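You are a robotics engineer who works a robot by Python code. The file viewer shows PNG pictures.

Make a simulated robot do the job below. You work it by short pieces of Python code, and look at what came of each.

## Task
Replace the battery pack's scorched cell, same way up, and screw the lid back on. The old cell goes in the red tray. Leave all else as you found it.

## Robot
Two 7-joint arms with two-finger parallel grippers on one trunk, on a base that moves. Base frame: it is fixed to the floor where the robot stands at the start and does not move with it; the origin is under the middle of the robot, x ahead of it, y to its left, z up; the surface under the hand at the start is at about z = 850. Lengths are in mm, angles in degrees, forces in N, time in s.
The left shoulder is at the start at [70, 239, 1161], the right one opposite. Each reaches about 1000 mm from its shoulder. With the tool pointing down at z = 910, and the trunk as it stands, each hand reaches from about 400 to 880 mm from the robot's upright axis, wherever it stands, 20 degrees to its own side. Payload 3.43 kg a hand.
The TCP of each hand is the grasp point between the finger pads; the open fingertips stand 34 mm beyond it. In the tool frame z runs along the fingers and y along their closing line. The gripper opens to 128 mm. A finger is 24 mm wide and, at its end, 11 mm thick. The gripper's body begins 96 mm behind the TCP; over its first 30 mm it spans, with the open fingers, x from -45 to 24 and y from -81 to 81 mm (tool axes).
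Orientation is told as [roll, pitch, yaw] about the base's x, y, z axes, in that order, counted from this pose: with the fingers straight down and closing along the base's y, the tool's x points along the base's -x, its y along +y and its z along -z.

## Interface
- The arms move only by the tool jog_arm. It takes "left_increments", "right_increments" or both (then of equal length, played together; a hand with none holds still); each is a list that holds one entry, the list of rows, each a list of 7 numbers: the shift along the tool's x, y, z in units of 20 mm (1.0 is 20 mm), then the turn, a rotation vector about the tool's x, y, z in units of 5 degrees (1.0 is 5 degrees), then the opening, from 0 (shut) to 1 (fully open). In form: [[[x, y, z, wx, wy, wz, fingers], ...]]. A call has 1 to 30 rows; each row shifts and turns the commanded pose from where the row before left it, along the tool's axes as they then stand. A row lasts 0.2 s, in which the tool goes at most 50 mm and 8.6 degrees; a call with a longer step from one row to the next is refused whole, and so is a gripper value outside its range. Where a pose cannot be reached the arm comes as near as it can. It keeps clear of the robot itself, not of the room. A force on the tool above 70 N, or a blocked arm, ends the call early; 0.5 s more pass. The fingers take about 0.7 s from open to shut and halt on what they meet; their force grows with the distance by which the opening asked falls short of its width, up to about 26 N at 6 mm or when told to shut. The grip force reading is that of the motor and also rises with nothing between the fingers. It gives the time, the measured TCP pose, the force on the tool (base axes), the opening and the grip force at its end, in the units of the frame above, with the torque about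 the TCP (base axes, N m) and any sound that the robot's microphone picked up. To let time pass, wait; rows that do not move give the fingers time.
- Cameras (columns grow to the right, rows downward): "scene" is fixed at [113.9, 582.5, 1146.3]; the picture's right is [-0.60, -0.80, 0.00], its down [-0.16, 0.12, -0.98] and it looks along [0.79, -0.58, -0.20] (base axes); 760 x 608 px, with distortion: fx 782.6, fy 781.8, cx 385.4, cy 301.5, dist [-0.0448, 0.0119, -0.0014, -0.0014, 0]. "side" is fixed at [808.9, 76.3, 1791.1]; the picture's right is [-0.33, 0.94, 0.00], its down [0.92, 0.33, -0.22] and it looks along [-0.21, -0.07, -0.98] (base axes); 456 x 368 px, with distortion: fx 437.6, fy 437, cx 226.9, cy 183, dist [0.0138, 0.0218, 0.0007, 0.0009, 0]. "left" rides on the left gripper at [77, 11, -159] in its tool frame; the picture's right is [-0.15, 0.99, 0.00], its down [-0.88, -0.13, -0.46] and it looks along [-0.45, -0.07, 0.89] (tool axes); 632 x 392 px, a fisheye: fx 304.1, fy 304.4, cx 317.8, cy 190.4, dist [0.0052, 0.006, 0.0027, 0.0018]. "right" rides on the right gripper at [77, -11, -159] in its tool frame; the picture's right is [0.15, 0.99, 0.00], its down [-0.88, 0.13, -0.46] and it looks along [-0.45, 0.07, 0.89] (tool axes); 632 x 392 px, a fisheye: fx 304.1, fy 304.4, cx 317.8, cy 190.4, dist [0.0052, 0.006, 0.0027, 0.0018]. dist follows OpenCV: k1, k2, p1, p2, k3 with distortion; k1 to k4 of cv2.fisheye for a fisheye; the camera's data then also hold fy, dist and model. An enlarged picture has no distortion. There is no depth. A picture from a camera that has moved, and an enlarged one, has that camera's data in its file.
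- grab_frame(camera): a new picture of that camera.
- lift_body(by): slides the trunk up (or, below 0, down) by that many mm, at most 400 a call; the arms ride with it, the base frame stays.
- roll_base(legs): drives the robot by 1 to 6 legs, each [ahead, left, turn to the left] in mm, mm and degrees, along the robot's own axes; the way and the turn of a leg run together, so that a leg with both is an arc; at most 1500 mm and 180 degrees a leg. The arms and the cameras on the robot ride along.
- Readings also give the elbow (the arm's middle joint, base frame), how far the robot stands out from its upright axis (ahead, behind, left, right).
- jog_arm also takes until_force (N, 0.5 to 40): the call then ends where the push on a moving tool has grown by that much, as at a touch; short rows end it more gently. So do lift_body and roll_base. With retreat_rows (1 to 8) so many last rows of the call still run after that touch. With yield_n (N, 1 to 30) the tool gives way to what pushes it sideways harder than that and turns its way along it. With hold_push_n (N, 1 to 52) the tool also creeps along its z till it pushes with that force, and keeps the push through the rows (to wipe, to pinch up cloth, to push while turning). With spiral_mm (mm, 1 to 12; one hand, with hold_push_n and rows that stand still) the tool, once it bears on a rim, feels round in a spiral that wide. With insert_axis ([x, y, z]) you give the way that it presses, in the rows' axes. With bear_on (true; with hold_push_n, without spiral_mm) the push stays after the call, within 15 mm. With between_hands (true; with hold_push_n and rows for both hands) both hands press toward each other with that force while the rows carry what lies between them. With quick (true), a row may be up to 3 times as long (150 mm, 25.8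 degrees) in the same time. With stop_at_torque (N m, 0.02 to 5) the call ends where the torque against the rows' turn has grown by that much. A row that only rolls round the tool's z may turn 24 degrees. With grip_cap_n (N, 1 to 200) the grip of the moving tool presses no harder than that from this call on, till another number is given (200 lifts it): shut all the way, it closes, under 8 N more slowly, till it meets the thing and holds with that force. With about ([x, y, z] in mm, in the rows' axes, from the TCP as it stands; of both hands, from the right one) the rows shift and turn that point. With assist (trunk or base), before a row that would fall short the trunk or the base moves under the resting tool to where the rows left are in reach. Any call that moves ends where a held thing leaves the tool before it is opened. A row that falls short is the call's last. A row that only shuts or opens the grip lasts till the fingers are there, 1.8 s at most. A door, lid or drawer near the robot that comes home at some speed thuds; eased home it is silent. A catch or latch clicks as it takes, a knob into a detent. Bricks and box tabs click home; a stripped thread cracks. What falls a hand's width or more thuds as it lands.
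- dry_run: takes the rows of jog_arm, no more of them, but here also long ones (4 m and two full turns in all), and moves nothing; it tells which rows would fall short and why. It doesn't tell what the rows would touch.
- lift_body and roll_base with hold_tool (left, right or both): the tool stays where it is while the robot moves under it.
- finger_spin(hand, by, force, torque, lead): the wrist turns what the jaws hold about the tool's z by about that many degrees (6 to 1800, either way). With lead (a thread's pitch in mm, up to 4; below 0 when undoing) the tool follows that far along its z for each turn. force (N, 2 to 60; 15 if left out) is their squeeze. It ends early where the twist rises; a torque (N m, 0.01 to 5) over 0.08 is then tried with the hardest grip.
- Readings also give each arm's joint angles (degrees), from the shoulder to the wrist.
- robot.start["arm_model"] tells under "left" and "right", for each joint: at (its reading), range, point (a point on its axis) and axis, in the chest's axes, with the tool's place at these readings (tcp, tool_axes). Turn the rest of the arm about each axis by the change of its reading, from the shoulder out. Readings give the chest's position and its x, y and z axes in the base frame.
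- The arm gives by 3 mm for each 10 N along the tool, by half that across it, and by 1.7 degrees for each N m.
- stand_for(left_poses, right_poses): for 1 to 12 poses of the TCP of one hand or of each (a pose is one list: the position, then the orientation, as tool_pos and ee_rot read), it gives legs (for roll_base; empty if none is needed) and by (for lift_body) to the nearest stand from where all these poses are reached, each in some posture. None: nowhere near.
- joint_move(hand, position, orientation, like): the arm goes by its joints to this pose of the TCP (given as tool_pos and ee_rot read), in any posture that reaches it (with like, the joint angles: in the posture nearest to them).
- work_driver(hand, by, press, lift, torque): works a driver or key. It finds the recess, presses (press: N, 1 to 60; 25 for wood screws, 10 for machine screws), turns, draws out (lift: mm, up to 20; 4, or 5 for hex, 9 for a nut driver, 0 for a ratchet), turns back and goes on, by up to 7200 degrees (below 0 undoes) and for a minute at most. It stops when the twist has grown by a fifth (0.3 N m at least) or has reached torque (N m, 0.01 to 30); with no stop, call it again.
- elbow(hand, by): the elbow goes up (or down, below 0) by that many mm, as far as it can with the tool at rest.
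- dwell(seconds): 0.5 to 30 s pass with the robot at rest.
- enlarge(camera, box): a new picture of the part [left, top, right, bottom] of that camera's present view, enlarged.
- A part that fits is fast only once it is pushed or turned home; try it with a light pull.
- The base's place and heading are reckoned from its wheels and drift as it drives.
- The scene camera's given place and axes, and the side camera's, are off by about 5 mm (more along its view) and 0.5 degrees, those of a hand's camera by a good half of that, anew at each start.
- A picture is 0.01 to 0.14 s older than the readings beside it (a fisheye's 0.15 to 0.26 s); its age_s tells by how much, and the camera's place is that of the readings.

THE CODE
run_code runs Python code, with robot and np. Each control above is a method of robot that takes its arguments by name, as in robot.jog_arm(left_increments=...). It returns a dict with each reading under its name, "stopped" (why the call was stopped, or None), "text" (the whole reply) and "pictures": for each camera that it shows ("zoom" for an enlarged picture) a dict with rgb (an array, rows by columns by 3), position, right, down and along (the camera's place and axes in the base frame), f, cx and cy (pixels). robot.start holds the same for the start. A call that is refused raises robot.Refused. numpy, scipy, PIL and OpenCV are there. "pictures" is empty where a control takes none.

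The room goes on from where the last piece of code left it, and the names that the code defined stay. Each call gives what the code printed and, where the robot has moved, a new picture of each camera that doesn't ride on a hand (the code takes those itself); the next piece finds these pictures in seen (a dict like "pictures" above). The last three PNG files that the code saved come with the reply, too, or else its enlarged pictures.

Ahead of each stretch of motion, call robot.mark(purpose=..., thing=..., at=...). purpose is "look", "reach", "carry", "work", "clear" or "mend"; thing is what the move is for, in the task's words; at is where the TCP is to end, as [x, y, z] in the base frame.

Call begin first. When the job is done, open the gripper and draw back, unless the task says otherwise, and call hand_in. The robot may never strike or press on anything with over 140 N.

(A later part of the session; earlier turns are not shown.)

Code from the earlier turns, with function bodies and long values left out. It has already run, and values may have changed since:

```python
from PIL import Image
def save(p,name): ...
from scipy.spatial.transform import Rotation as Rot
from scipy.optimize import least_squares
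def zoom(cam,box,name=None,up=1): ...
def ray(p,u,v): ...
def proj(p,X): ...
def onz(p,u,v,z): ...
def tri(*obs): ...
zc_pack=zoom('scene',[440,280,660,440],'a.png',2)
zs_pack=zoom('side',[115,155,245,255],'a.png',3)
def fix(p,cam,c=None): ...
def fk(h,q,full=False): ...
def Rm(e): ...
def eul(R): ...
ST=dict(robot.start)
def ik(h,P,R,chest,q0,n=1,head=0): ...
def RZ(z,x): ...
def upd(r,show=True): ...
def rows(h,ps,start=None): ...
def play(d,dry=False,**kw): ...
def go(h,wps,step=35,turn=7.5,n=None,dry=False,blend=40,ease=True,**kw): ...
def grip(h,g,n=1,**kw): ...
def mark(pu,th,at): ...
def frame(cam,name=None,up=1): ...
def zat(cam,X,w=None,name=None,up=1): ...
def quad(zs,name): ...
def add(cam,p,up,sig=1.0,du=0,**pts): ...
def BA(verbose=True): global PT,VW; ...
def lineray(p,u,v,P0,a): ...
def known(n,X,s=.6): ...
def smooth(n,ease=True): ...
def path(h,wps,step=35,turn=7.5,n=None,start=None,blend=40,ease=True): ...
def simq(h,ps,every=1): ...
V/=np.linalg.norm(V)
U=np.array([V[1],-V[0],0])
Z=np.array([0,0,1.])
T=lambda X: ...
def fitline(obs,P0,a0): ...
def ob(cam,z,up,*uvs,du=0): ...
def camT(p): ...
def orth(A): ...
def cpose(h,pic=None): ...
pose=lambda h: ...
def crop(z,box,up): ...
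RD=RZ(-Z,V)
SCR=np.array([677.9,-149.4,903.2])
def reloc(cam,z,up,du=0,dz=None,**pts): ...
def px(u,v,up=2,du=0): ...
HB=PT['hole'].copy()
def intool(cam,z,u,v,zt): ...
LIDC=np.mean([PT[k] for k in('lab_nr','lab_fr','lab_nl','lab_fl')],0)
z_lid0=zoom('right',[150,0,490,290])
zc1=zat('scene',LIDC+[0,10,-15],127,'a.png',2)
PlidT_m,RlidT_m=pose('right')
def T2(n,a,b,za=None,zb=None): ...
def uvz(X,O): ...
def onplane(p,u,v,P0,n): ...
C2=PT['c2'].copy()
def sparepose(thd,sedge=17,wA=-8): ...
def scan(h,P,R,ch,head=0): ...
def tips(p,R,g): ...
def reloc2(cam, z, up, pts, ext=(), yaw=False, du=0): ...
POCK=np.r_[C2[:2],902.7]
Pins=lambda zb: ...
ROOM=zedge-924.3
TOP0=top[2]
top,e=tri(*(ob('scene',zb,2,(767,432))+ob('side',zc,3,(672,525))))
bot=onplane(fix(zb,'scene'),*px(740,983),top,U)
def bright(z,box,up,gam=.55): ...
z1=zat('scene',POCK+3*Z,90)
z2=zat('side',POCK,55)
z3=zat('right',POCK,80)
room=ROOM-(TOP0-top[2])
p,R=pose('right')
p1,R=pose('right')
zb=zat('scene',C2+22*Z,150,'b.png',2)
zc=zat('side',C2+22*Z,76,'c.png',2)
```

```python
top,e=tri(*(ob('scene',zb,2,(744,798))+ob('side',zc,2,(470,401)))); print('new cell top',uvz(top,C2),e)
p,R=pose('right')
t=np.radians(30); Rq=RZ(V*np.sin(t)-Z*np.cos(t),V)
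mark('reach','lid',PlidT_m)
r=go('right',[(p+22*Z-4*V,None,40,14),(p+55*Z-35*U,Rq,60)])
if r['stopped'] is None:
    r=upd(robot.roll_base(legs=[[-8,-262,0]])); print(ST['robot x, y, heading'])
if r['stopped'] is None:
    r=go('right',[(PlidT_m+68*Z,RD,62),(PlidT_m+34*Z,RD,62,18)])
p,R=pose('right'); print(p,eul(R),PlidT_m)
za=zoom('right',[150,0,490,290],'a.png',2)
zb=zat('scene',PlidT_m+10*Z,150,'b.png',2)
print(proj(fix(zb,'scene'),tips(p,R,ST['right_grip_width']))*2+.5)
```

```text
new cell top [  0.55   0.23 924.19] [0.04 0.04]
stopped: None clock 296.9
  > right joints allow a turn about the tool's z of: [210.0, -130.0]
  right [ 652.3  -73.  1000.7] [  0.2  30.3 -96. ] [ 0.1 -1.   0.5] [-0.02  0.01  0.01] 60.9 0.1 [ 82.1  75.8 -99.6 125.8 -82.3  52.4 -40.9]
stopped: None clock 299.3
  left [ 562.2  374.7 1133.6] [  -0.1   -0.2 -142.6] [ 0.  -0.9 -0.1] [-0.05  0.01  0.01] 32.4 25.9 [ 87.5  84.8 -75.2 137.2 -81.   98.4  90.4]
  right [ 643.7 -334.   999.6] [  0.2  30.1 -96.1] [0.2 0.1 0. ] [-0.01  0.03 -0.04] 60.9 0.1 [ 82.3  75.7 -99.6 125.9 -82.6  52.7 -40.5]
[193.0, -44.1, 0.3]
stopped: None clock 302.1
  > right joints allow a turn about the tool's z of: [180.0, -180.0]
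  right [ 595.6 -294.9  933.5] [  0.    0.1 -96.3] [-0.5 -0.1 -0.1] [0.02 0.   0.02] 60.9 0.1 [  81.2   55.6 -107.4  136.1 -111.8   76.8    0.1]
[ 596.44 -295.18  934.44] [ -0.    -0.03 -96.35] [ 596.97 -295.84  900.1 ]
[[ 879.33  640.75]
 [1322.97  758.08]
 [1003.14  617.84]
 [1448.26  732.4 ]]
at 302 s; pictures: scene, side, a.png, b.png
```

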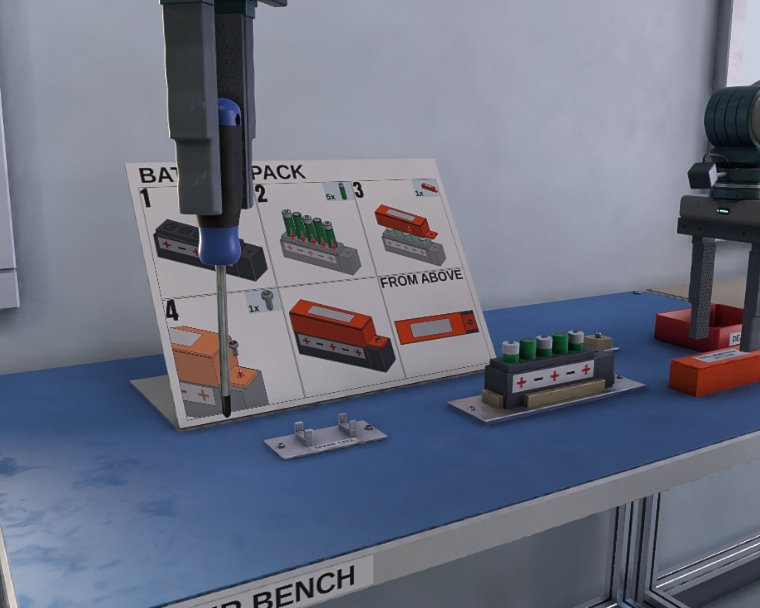

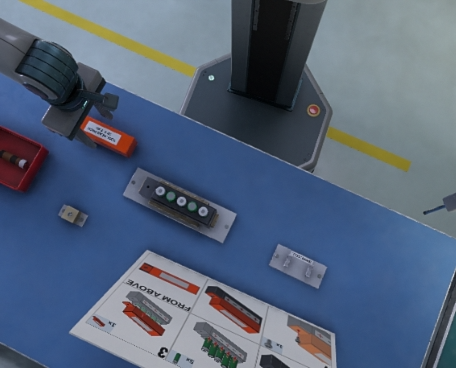

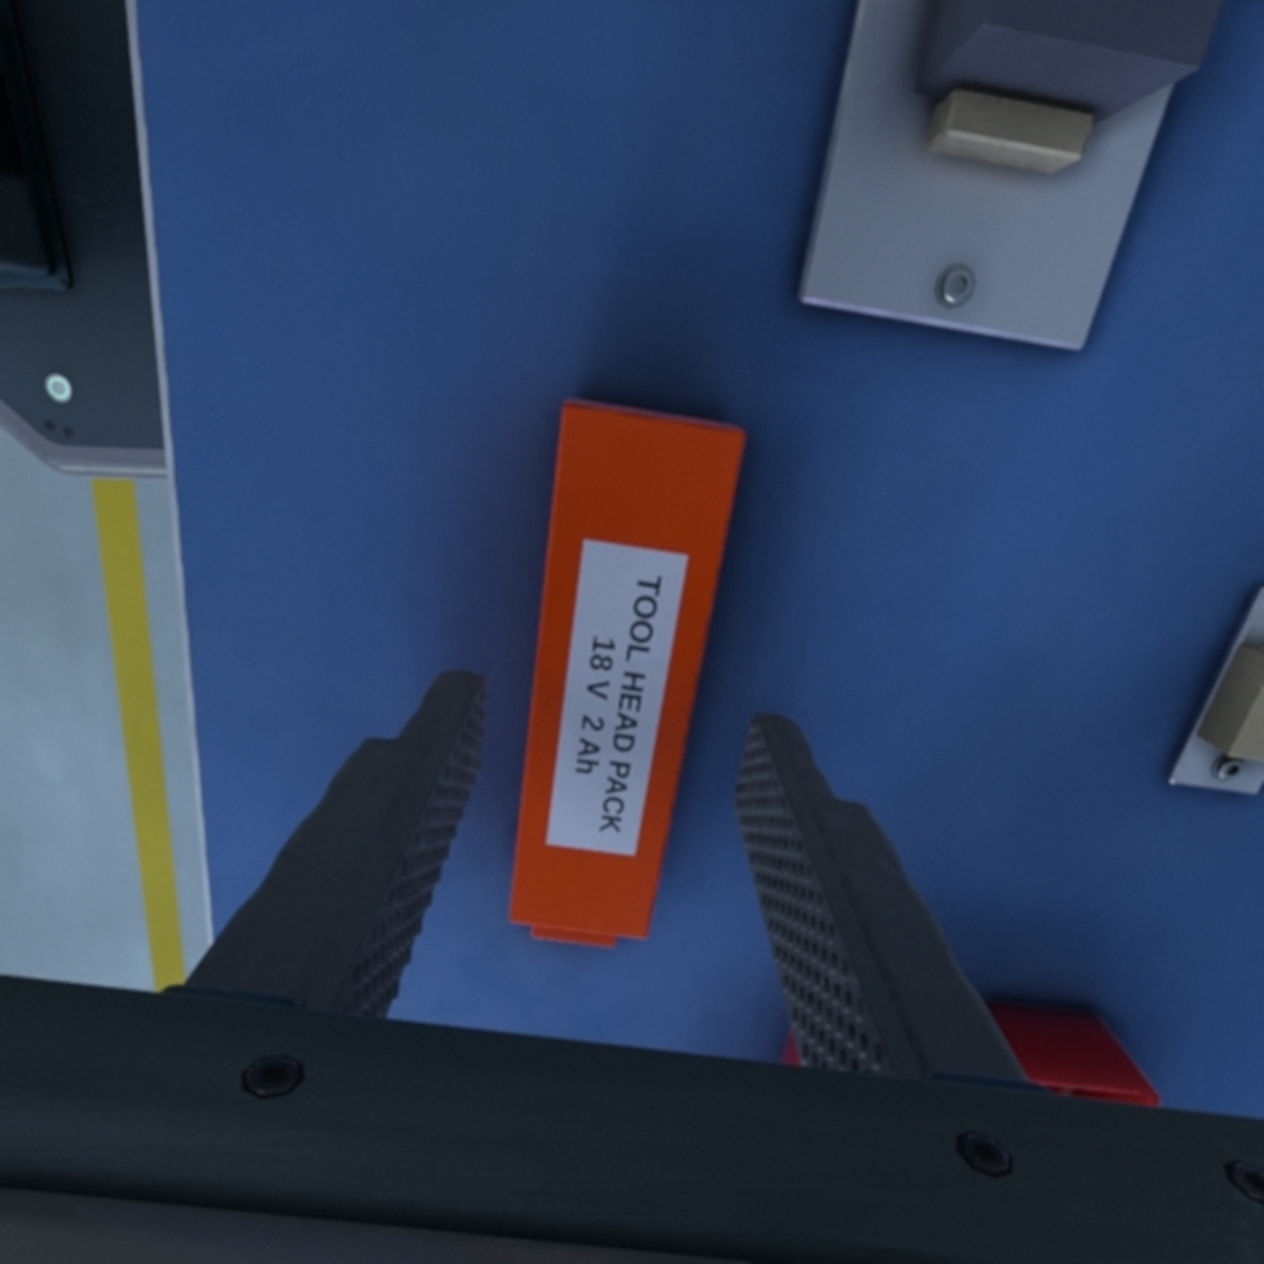

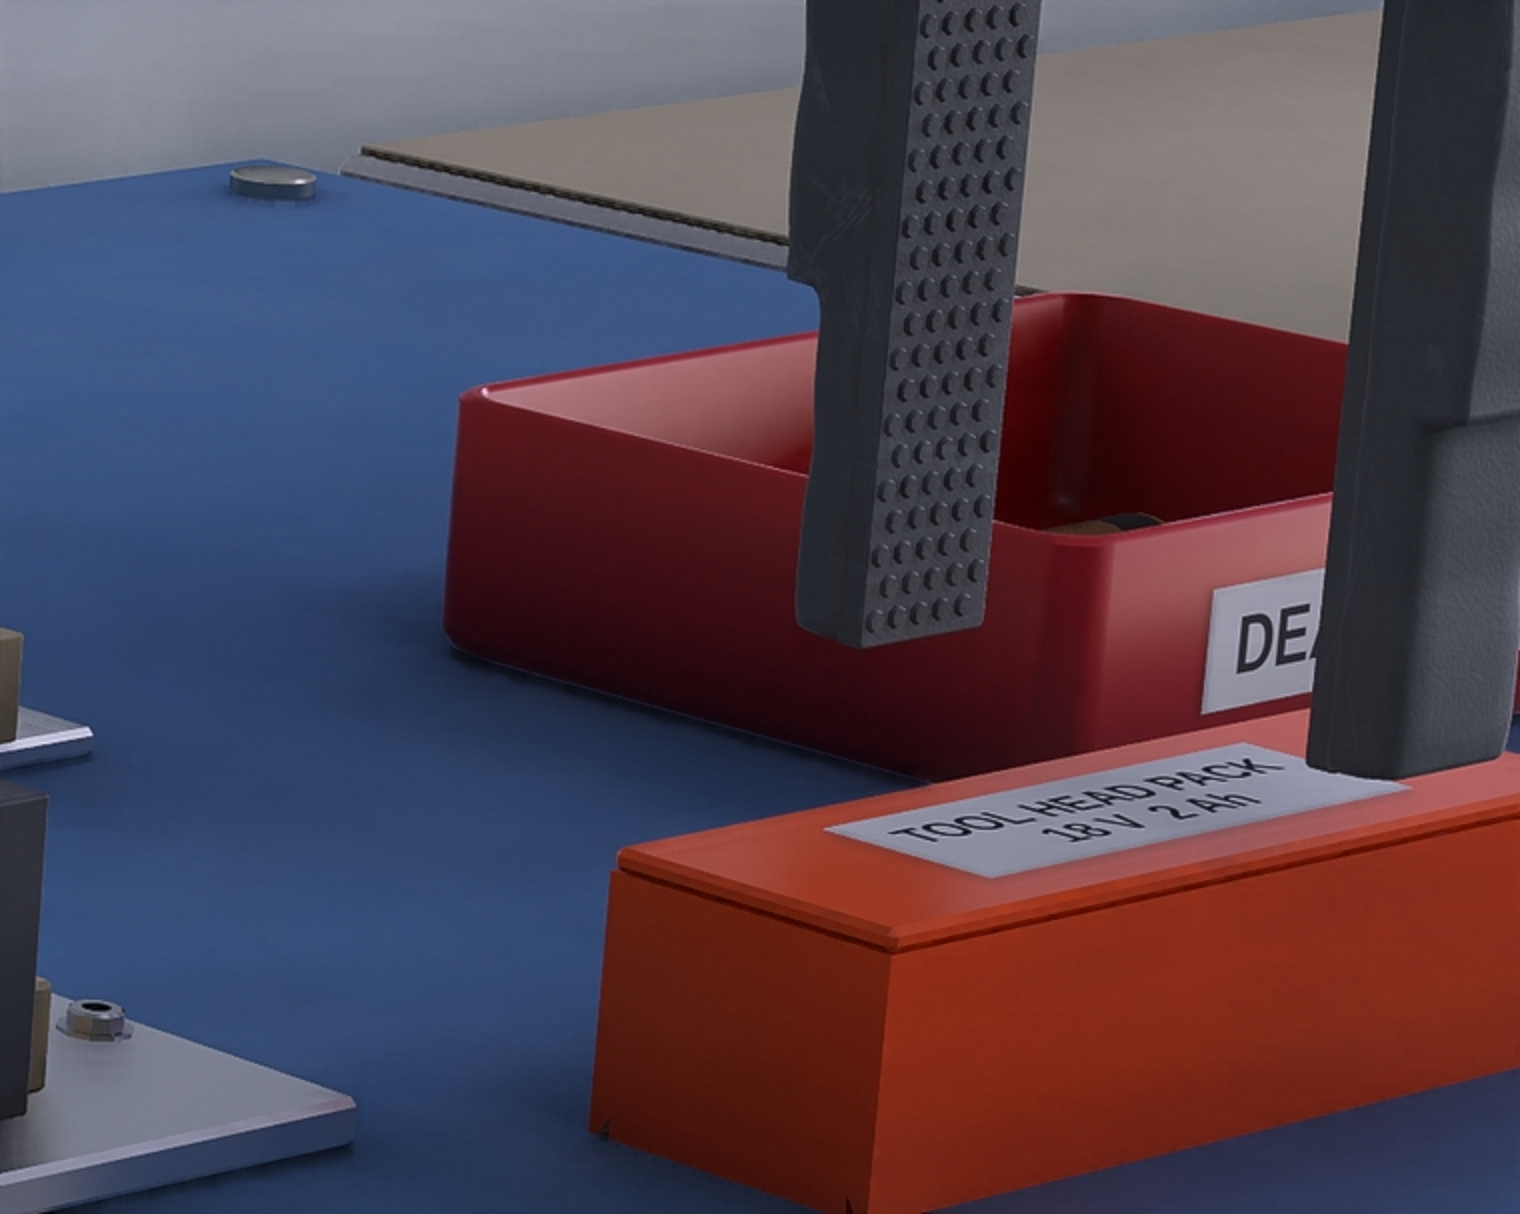

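```python
g=ST['right_grip_width']/2+.8
OFF,yw=reloc2('right',za,2,dict(boltR=(959,284),pl_nr=(803,297),pl_fr=(1082,345),body_nr=(984,25)),[(fix(zb,'scene'),*px(862,648),[11.8,g,34]),(fix(zb,'scene'),*px(984,626),[-11.8,g,34]),(fix(zb,'scene'),*px(1305,767),[11.8,-g,34])],yaw=True)
q=fix(za,'right'); q['position']=q['position']+OFF
lab=np.array([onz(q,*px(*uv),885.8) for uv in[(583,539),(689,555),(635,856),(546,844)]]); lc=lab.mean(0); print(lc,np.linalg.norm(lab[0]-lab[3]),np.degrees(np.arctan2(*(lab[0]+lab[1]-lab[2]-lab[3])[:2])))
tg=np.r_[lc[:2],899.8]-4.5*V-OFF
r=go('right',[(tg+15*Z,RD,58),(tg,RD,56)],step=12)
r=grip('right',0,grip_cap_n=16)
p,R=pose('right'); print(p-tg)
if 37<r['right_grip_width']<43:
    Pon=np.r_[LIDC[:2],945.7]-4.5*V+.4*U
    mark('carry','lid',Pon)
    r=go('right',[(p+80*Z+10*V,RD,0,22),(Pon-OFF+62*Z-25*V-8*U,RD,0),(Pon-OFF+37*Z,RD,0,14)],blend=35)
    p,R=pose('right'); print(p+OFF-Pon,eul(R))
    zb=zoom('scene',[460,265,640,409],'a.png',2)
    zc=zat('side',LIDC+30*V,76,'b.png',3)
    za=zoom('right',[150,0,490,290]); quad([z_lid0,za],'c.png')
```

```text
offset [ 0.55  3.08 -0.66 -0.13] res [ 1.14  0.22  0.7   0.69  0.98  0.53  0.94 -1.3  -0.92  0.41  1.61 -0.53
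 -1.56 -0.52]
[ 596.05 -289.65  885.8 ] 80.15614076718468 6.313102929124954
stopped: None clock 303.6
  > right joints allow a turn about the tool's z of: [180.0, -180.0]
  right [ 594.8 -297.3  899.8] [ -0.1   0.  -95.8] [ 0.4 -0.5  0.4] [-0.03 -0.03  0.02] 56.6 0.1 [  77.2   55.  -108.7  133.7 -116.2   74.7   -0.8]
stopped: None clock 304.7
  > left_mean force: [-0.23, -0.16, -0.91]
  > right_mean force: [0.25, -0.14, 0.39]
  > right joints allow a turn about the tool's z of: [180.0, -180.0]
  right [ 595.  -297.3  900.3] [ -0.2  -0.1 -95.8] [0.3 0.  0.6] [0.03 0.   0.01] 39.6 15.2 [  77.3   55.  -108.6  133.6 -116.    74.8   -0.9]
[0.24 0.55 0.81]
stopped: None clock 308.1
  > right joints allow a turn about the tool's z of: [160.0, -180.0]
  right [686.6 -73.9 983.1] [  0.4   0.  -96.3] [-0.2 -0.2 -0.2] [-0.02  0.01  0.01] 39.6 14.2 [ 86.2  22.  -99.8 115.3 -98.6  81.4  10.6]
[ 0.5  -0.41 36.78] [  0.33  -0.06 -96.34]
at 308 s; pictures: scene, side, a.png, b.png, c.png
```

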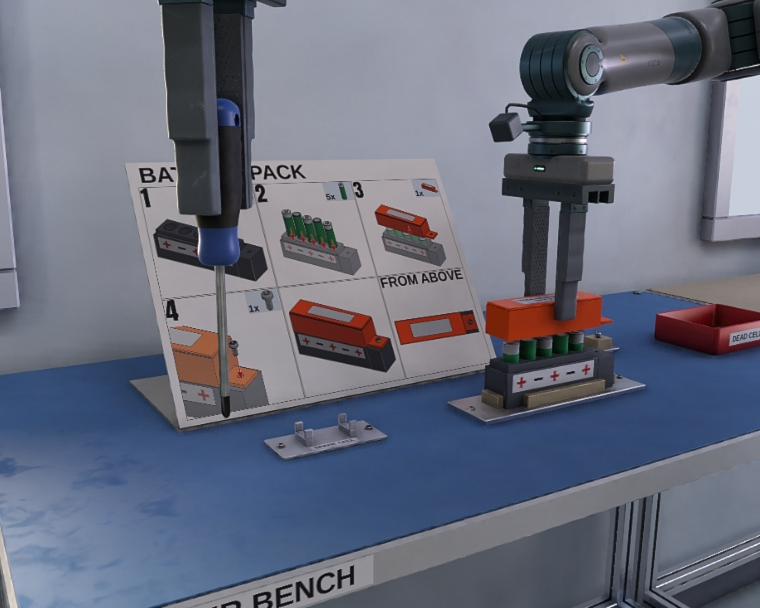

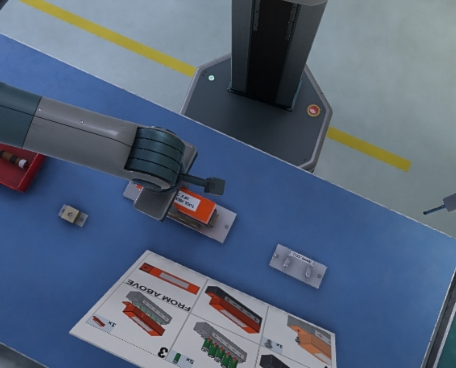

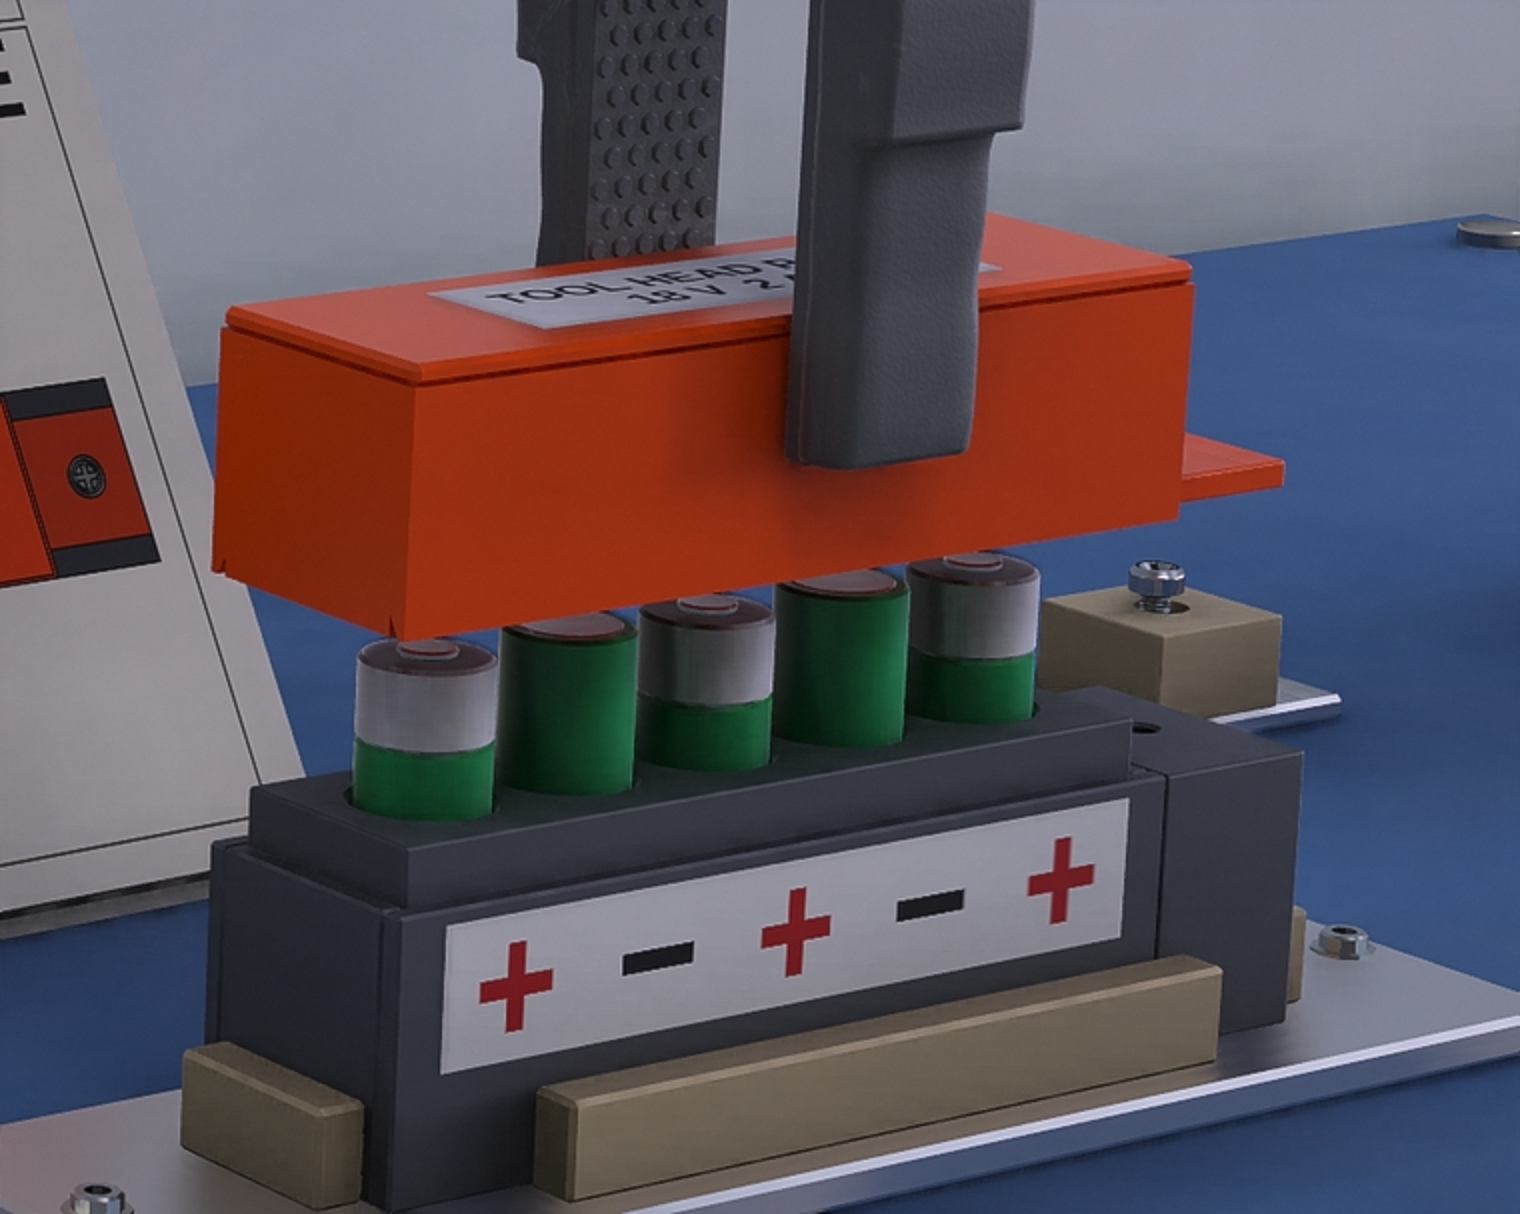

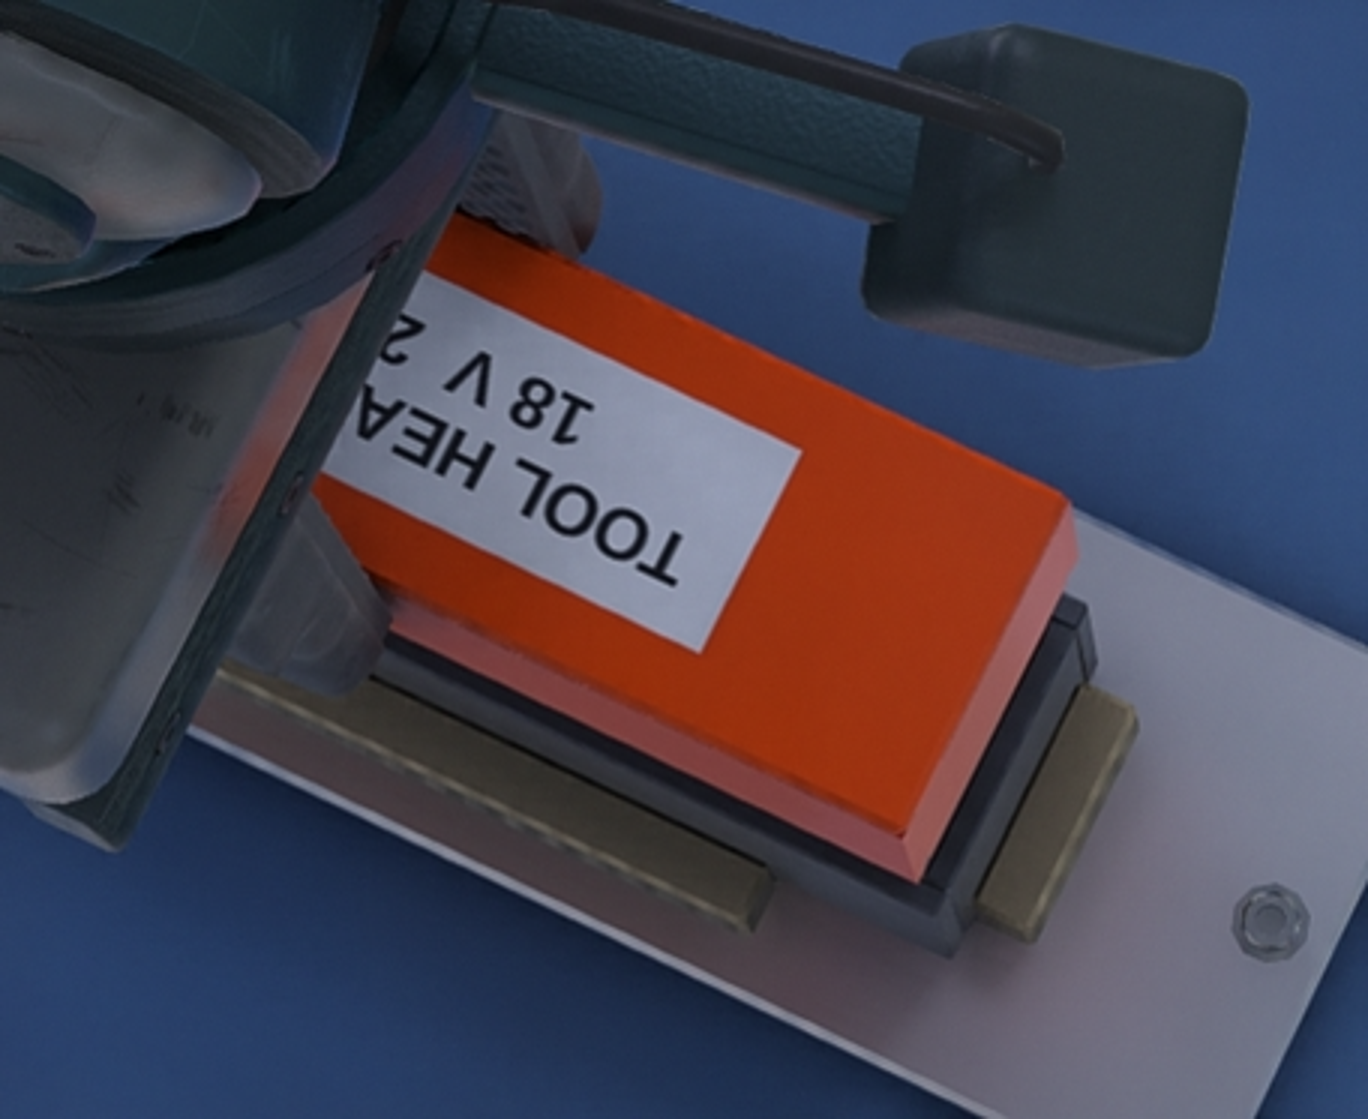

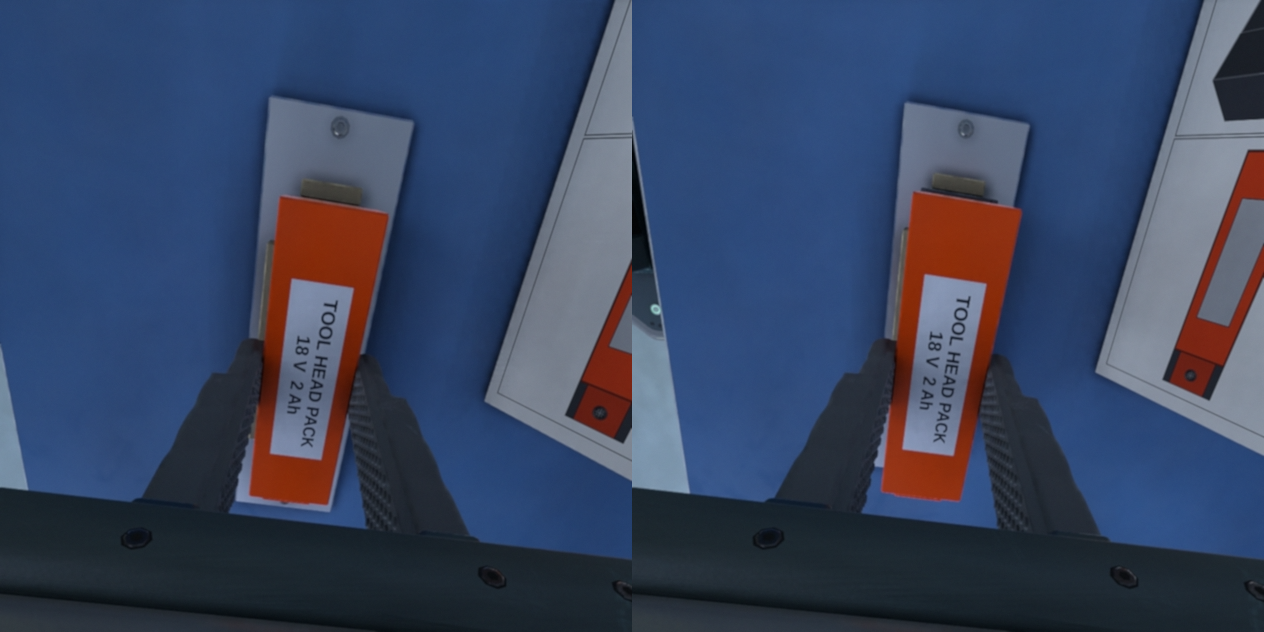

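```python
def rigid(views,c0,prior=(5,5,60,1,1,1),x0=None):
    def f(x):
        Q=Rot.from_rotvec(np.radians(x[3]*U+x[4]*V+x[5]*Z)).as_matrix(); out=[]
        for cam,z,up,pts in views:
            X=np.array([PT[n] for n in pts]); X=(X-c0)@Q.T+c0+x[0]*U+x[1]*V+x[2]*Z
            out.append((np.atleast_2d(proj(fix(z,cam),X))-np.array([px(u,v,up) for u,v in pts.values()])).ravel()*(1.5 if cam=='side' else 1))
        return np.r_[np.concatenate(out),x/np.array(prior)]
    s=least_squares(f,np.zeros(6)); print('u v z ru rv rz',s.x,'rms',np.sqrt((s.fun[:-6]**2).mean())); return s.x
xl=rigid([('scene',zb,2,dict(lab_nl=(544,327),lab_fl=(427,293),lab_nr=(1003,267),lid_nr=(1191,262),lid_nl=(417,369),lid_fl=(230,308),lidb_nr=(1179,519),tab_n=(1284,462))),('side',zc,3,dict(lab_nl=(803,451),lab_fl=(703,654),lid_nl=(1068,500),lid_fl=(903,836)))],LIDC-36*Z)
xb=rigid([('scene',zb,2,dict(plus1=(516,986),plus3=(796,931),plus5=(1061,880),minus2=(658,958),minus4=(930,905),body_nr=(1303,753),sp_nl=(410,848),sp_fl=(252,787)))],LIDC,prior=(.5,.5,.05,.01,.01,.3))
x00=rigid([('scene',zc_pack,2,dict(lab_nl=(579,445),lab_fl=(483,412),lab_nr=(949,385),lid_nr=(1102,379),lid_nl=(477,482),lid_fl=(322,427),lidb_nr=(1093,586),tab_n=(1177,535))),('side',zs_pack,3,dict(lab_nl=(912,542),lab_fl=(856,657),lid_nl=(1061,570),lid_fl=(969,757)))],LIDC-36*Z)
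```

```text
u v z ru rv rz [ 1.02  0.64 36.61 -0.06 -0.27 -0.08] rms 0.7685018839727825
u v z ru rv rz [ 0.17  0.07 -0.    0.   -0.   -0.11] rms 0.7911775689600876
u v z ru rv rz [ 0.17 -0.06 -0.05 -0.04  0.07  0.19] rms 0.44259772207470605
at 308 s; pictures: none, as the robot has not moved
```

```python
p,R=pose('right')
Q=Rot.from_rotvec(np.radians(.3*V+.15*Z)).as_matrix()
c=p-50*Z; tg=c+Q@(p-c)-.7*U-.6*V
r=go('right',[(tg-10*Z,Q@R,0),(tg-26*Z,Q@R,0)],step=6,until_force=4)
p1,R=pose('right'); print(p1-p,eul(R))
zb=zoom('scene',[460,265,640,409],'a.png',2)
zc=zat('side',LIDC+30*V,76,'b.png',3)
```

```text
stopped: None clock 309.9
  > right joints allow a turn about the tool's z of: [170.0, -180.0]
  right [684.9 -75.9 958.3] [  0.    0.3 -96.1] [ 0.6  0.4 -0.9] [ 0.02  0.01 -0.01] 39.6 14.7 [  83.9   22.  -101.   114.2 -100.9   80.1    9.9]
[ -0.99  -0.17 -24.88] [ -0.12   0.16 -96.35]
at 310 s; pictures: scene, side, a.png, b.png
```

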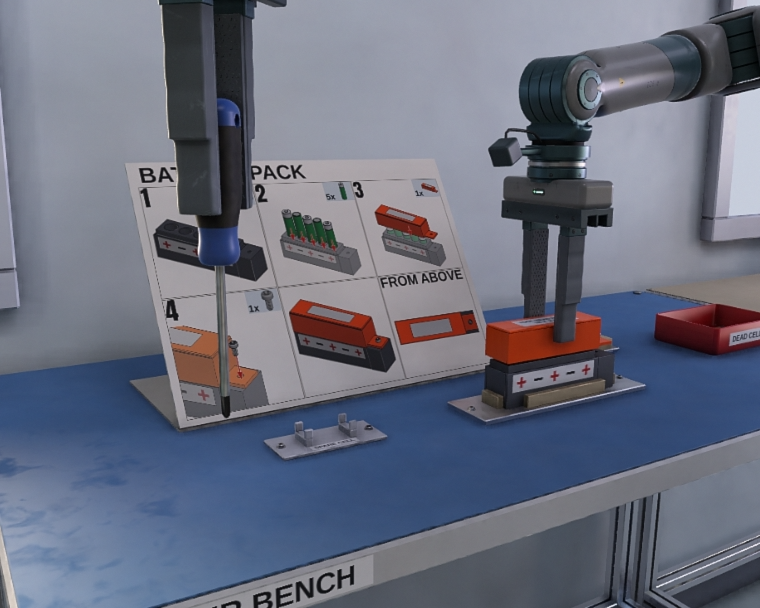

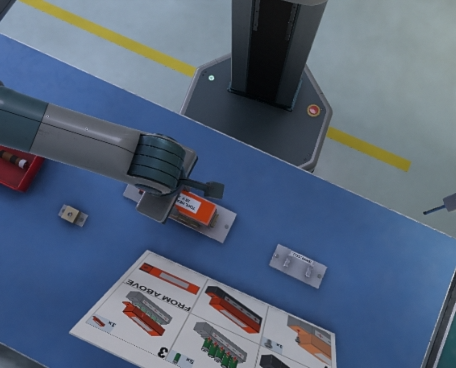

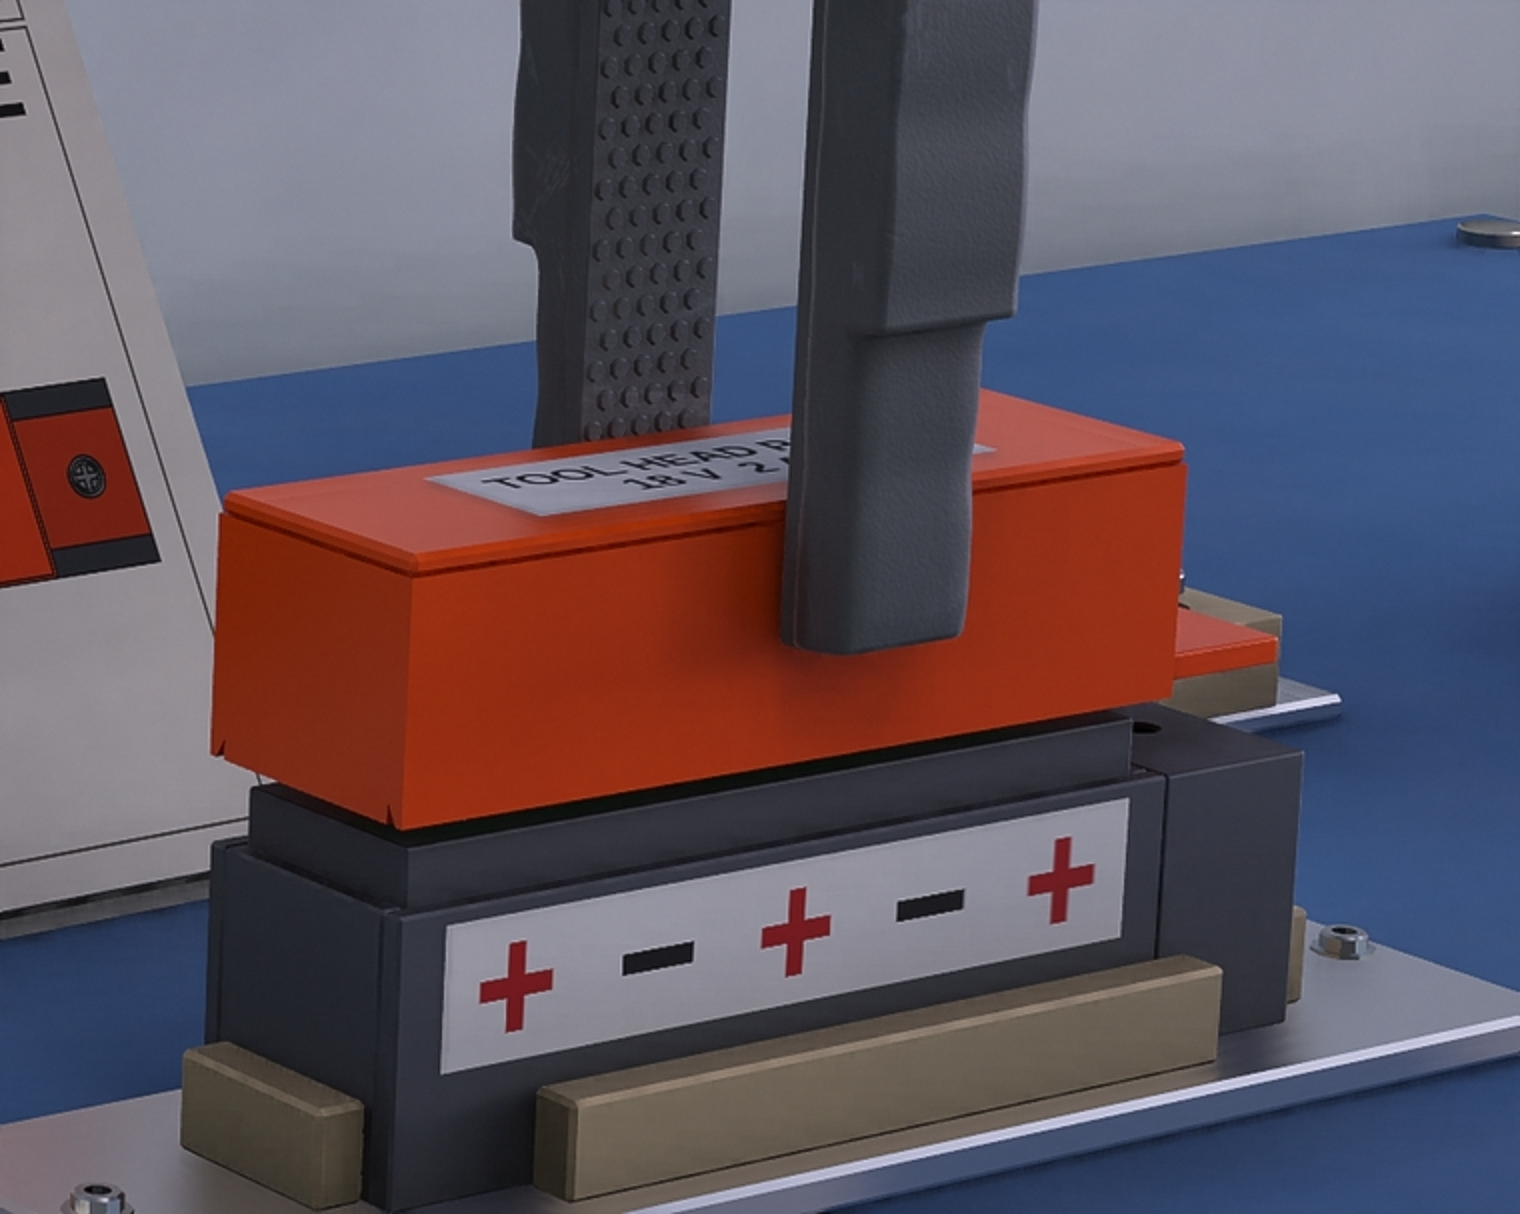

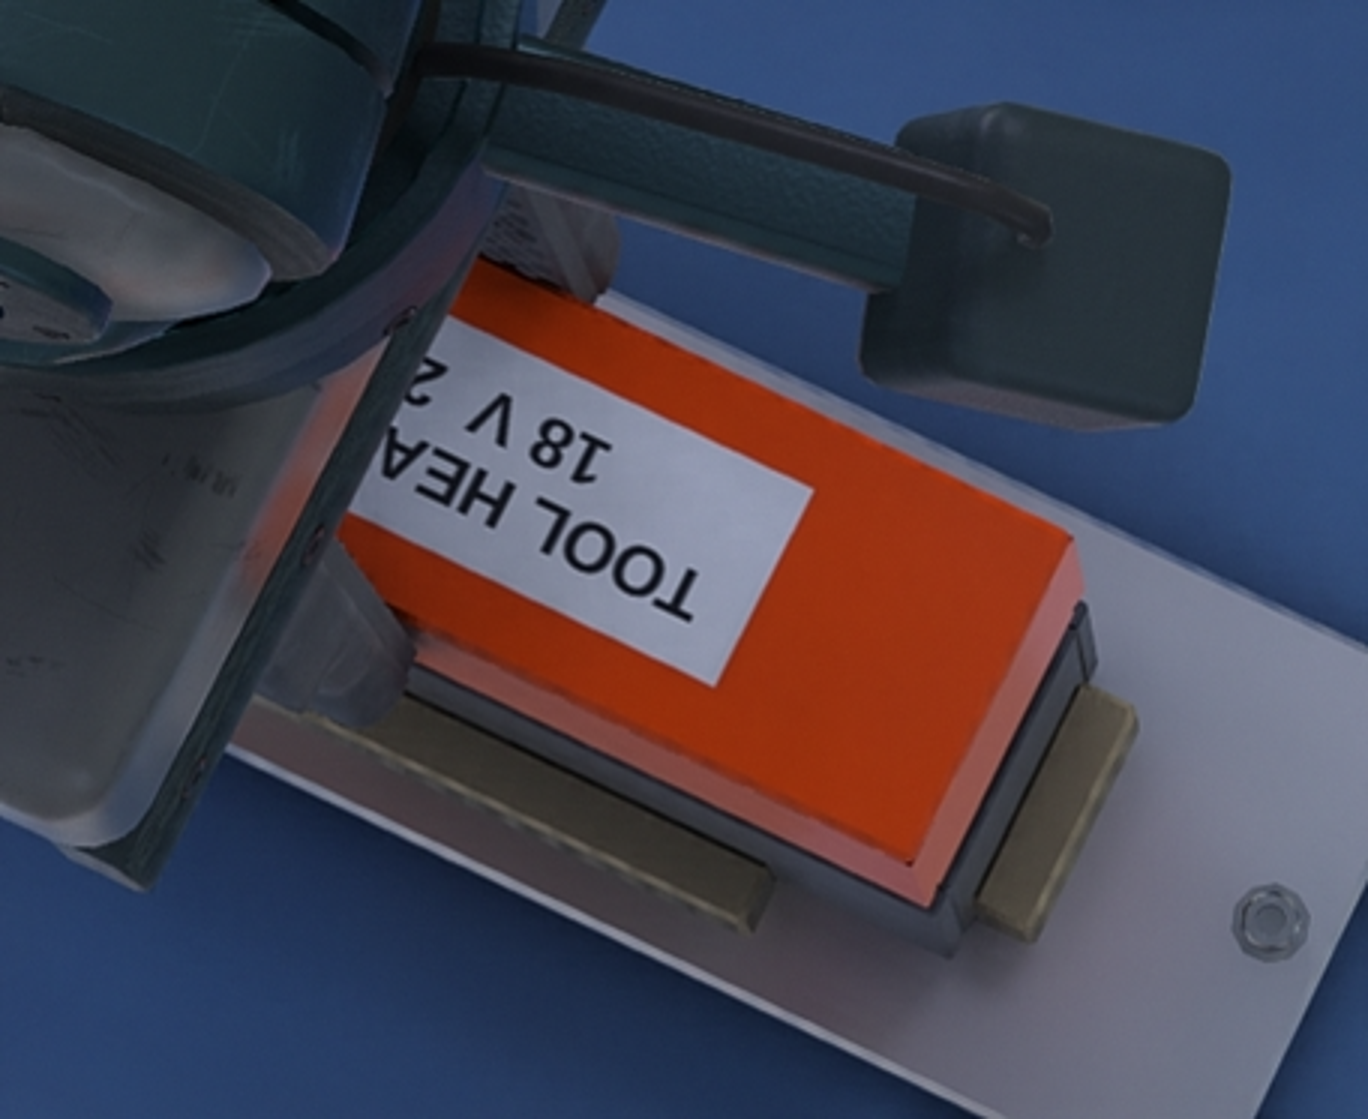

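```python
xl=rigid([('scene',zb,2,dict(lab_nl=(541,515),lab_fl=(424,479),lab_nr=(997,450),lid_nr=(1184,443),lid_nl=(415,560),lid_fl=(228,496),lidb_nr=(1172,696),tab_n=(1277,638))),('side',zc,3,dict(lab_nl=(815,490),lab_fl=(716,688),lid_nl=(1073,537),lid_fl=(911,863)))],LIDC-36*Z)
d=(.25-xl[0])*U+(0-xl[1])*V
if np.linalg.norm(d)<1.2:
    p,R=pose('right')
    mark('work','lid',p+d-xl[2]*Z)
    r=play({'right':[(p+d-k*Z,R,0) for k in np.linspace(1,xl[2]+3.5,10)]},until_force=8)
    p1,R=pose('right'); print(p1-p,eul(R))
    zb=zoom('scene',[460,265,640,409],'a.png',2)
```

```text
u v z ru rv rz [ 0.53  0.13 11.31  0.09  0.19 -0.08] rms 0.6330081853435321
stopped: stopped in row 10 (right hand): the force on the tool changed by as much as was asked; the commanded pose now lies on the row's line, as far along as the tool got clock 312.7
  > right joints allow a turn about the tool's z of: [170.0, -180.0]
  > stopped in row 10 (right hand): the force on the tool changed by as much as was asked; the commanded pose now lies on the row's line, as far along as the tool got
  right [685.5 -75.3 945.5] [ -0.2  -0.1 -96.2] [-1.6 -1.2 -0.6] [0.03 0.02 0.02] 39.6 14.9 [  82.9   21.8 -101.5  113.4 -101.8   79.8    9.6]
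[ -0.9    0.65 -10.94] [ -0.29  -0.06 -96.19]
at 313 s; pictures: scene, side, a.png
```

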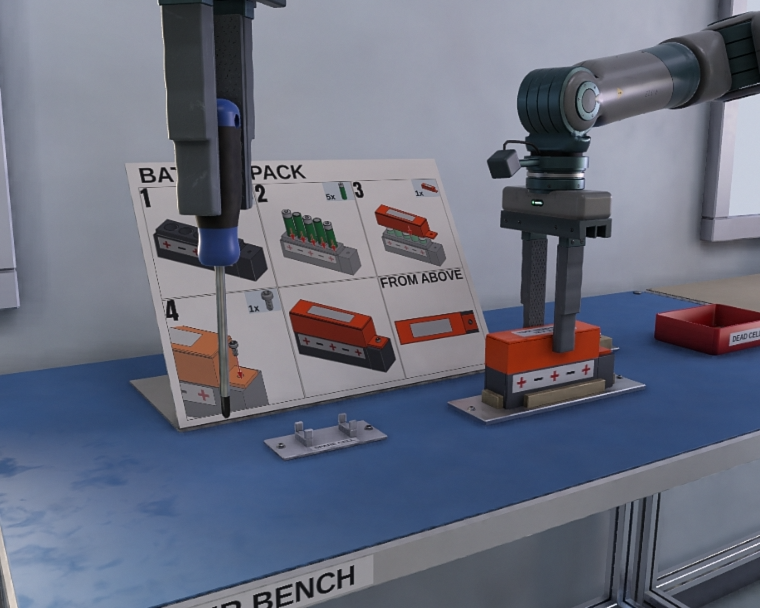

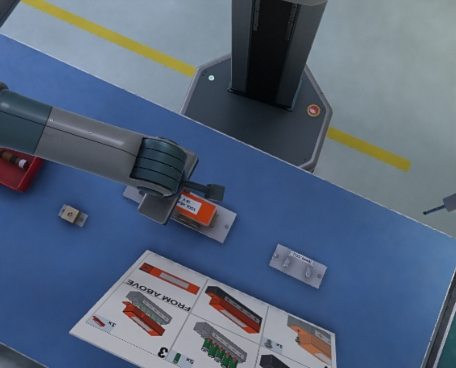

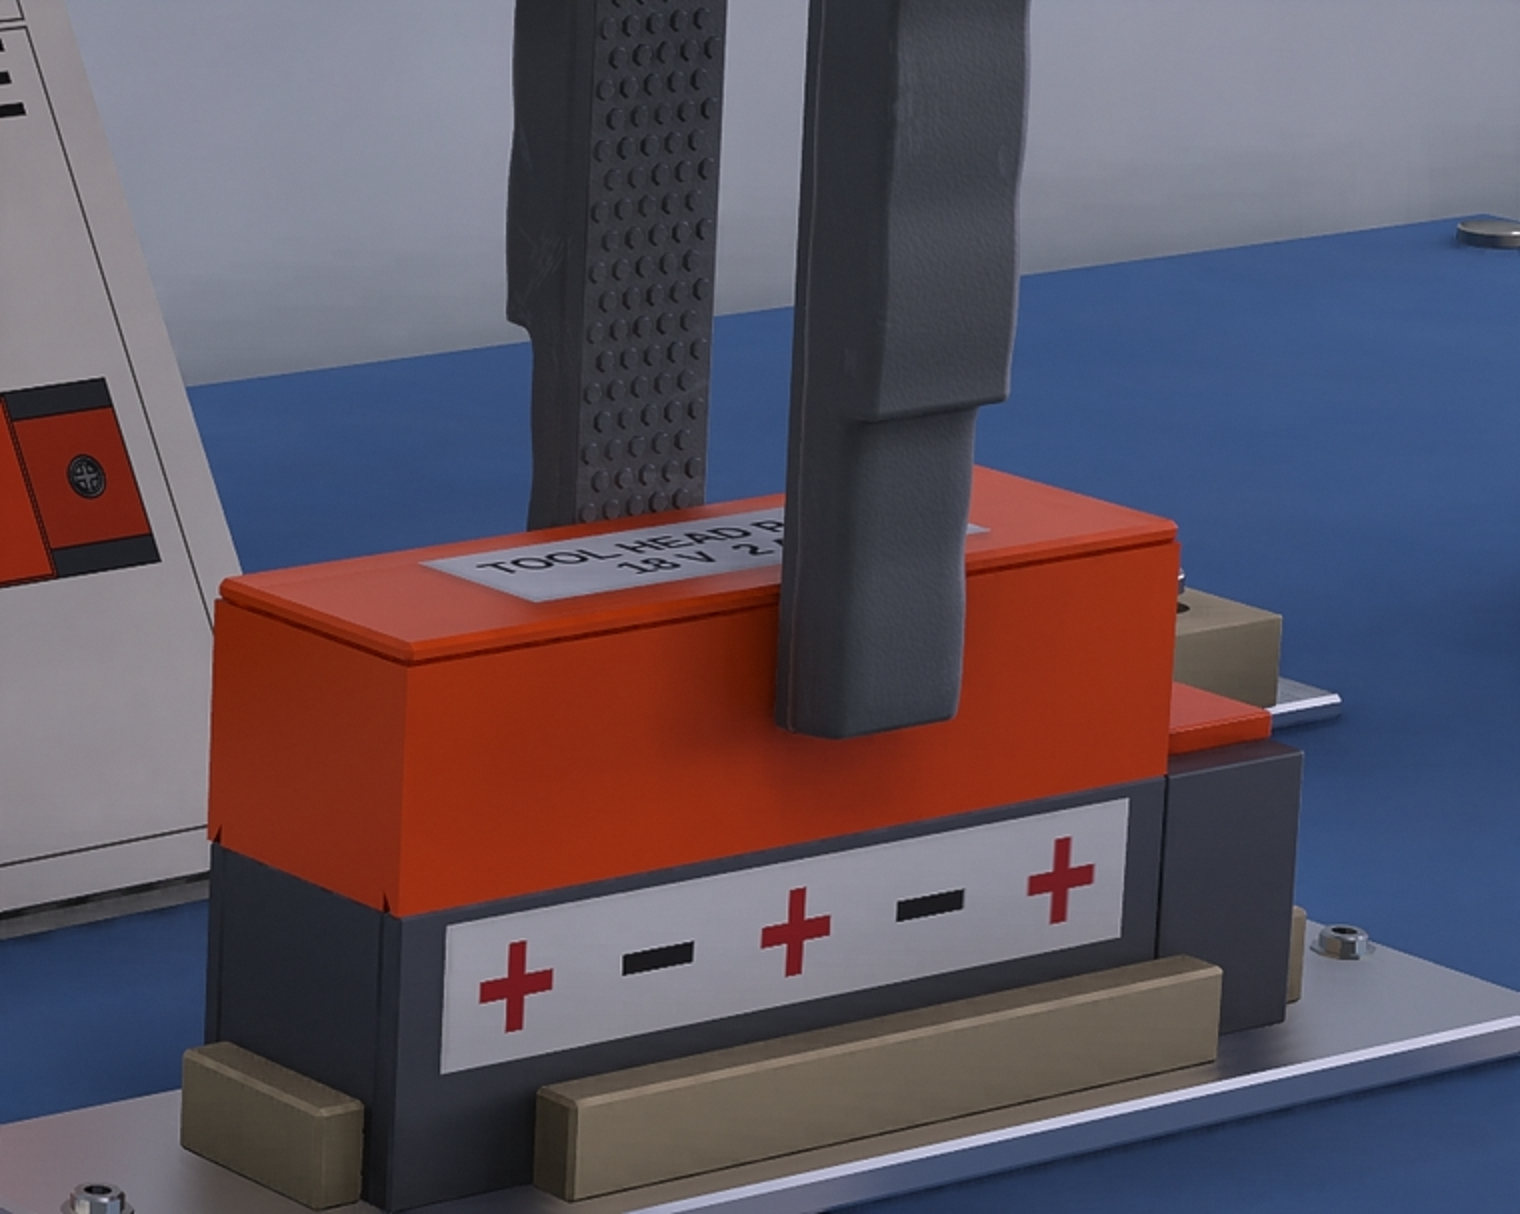

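```python
SB=onplane(fix(zc1,'scene'),*px(1461,470),HB,np.array([.6,-.8,0])); print('head',SB,HB)
mark('clear','lid',p1+40*Z)
r=grip('right',56)
OFF=np.array([.9,2.6,-.6])
Pb=np.r_[SB[:2],904.2]-3*V
mark('reach','lid screw',Pb)
p,R=pose('right')
r=go('right',[(p+48*Z,RD,56,20),(Pb-OFF+[-12,30,72],RD,22),(Pb-OFF+16*Z,RD,20,18)],blend=35)
p,R=pose('right'); print(p+OFF-Pb,eul(R))
za=zat('right',p+R@[0,0,40],105,'a.png',2)
zb=zat('scene',HB+[0,0,10],100,'b.png',2)
zc=zat('side',SCR,55,'c.png',3)
print(proj(fix(zb,'scene'),tips(p+OFF,R,ST['right_grip_width']))*2+.5)
```

```text
head [ 784.82 -289.54  875.88] [ 783.69 -290.38  868.9 ]
stopped: None clock 313.3
  > left_mean force: [-0.08, -0.19, -0.99]
  > right_mean force: [-0.16, 0.04, -0.14]
  > right joints allow a turn about the tool's z of: [170.0, -180.0]
  right [685.6 -77.5 947.2] [  0.    0.2 -96.2] [0.2 0.1 0.2] [ 0.    0.03 -0.03] 55.8 0.1 [  82.9   22.  -101.5  113.8 -102.1   79.6    9.8]
stopped: None clock 316.9
  > right joints allow a turn about the tool's z of: [200.0, -140.0]
  right [ 783.4 -293.6  920.4] [  0.    0.1 -96.1] [-0.9 -0.7  0.4] [ 0.03  0.03 -0.02] 21.8 0.1 [  81.7   44.3 -102.   101.9  -99.9   73.8  -24.2]
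[-1.02  1.85 15.35] [  0.     0.04 -96.21]
[[576.51 532.24]
 [759.95 584.91]
 [759.21 503.92]
 [943.99 555.52]]
at 317 s; pictures: scene, side, a.png, b.png, c.png
```

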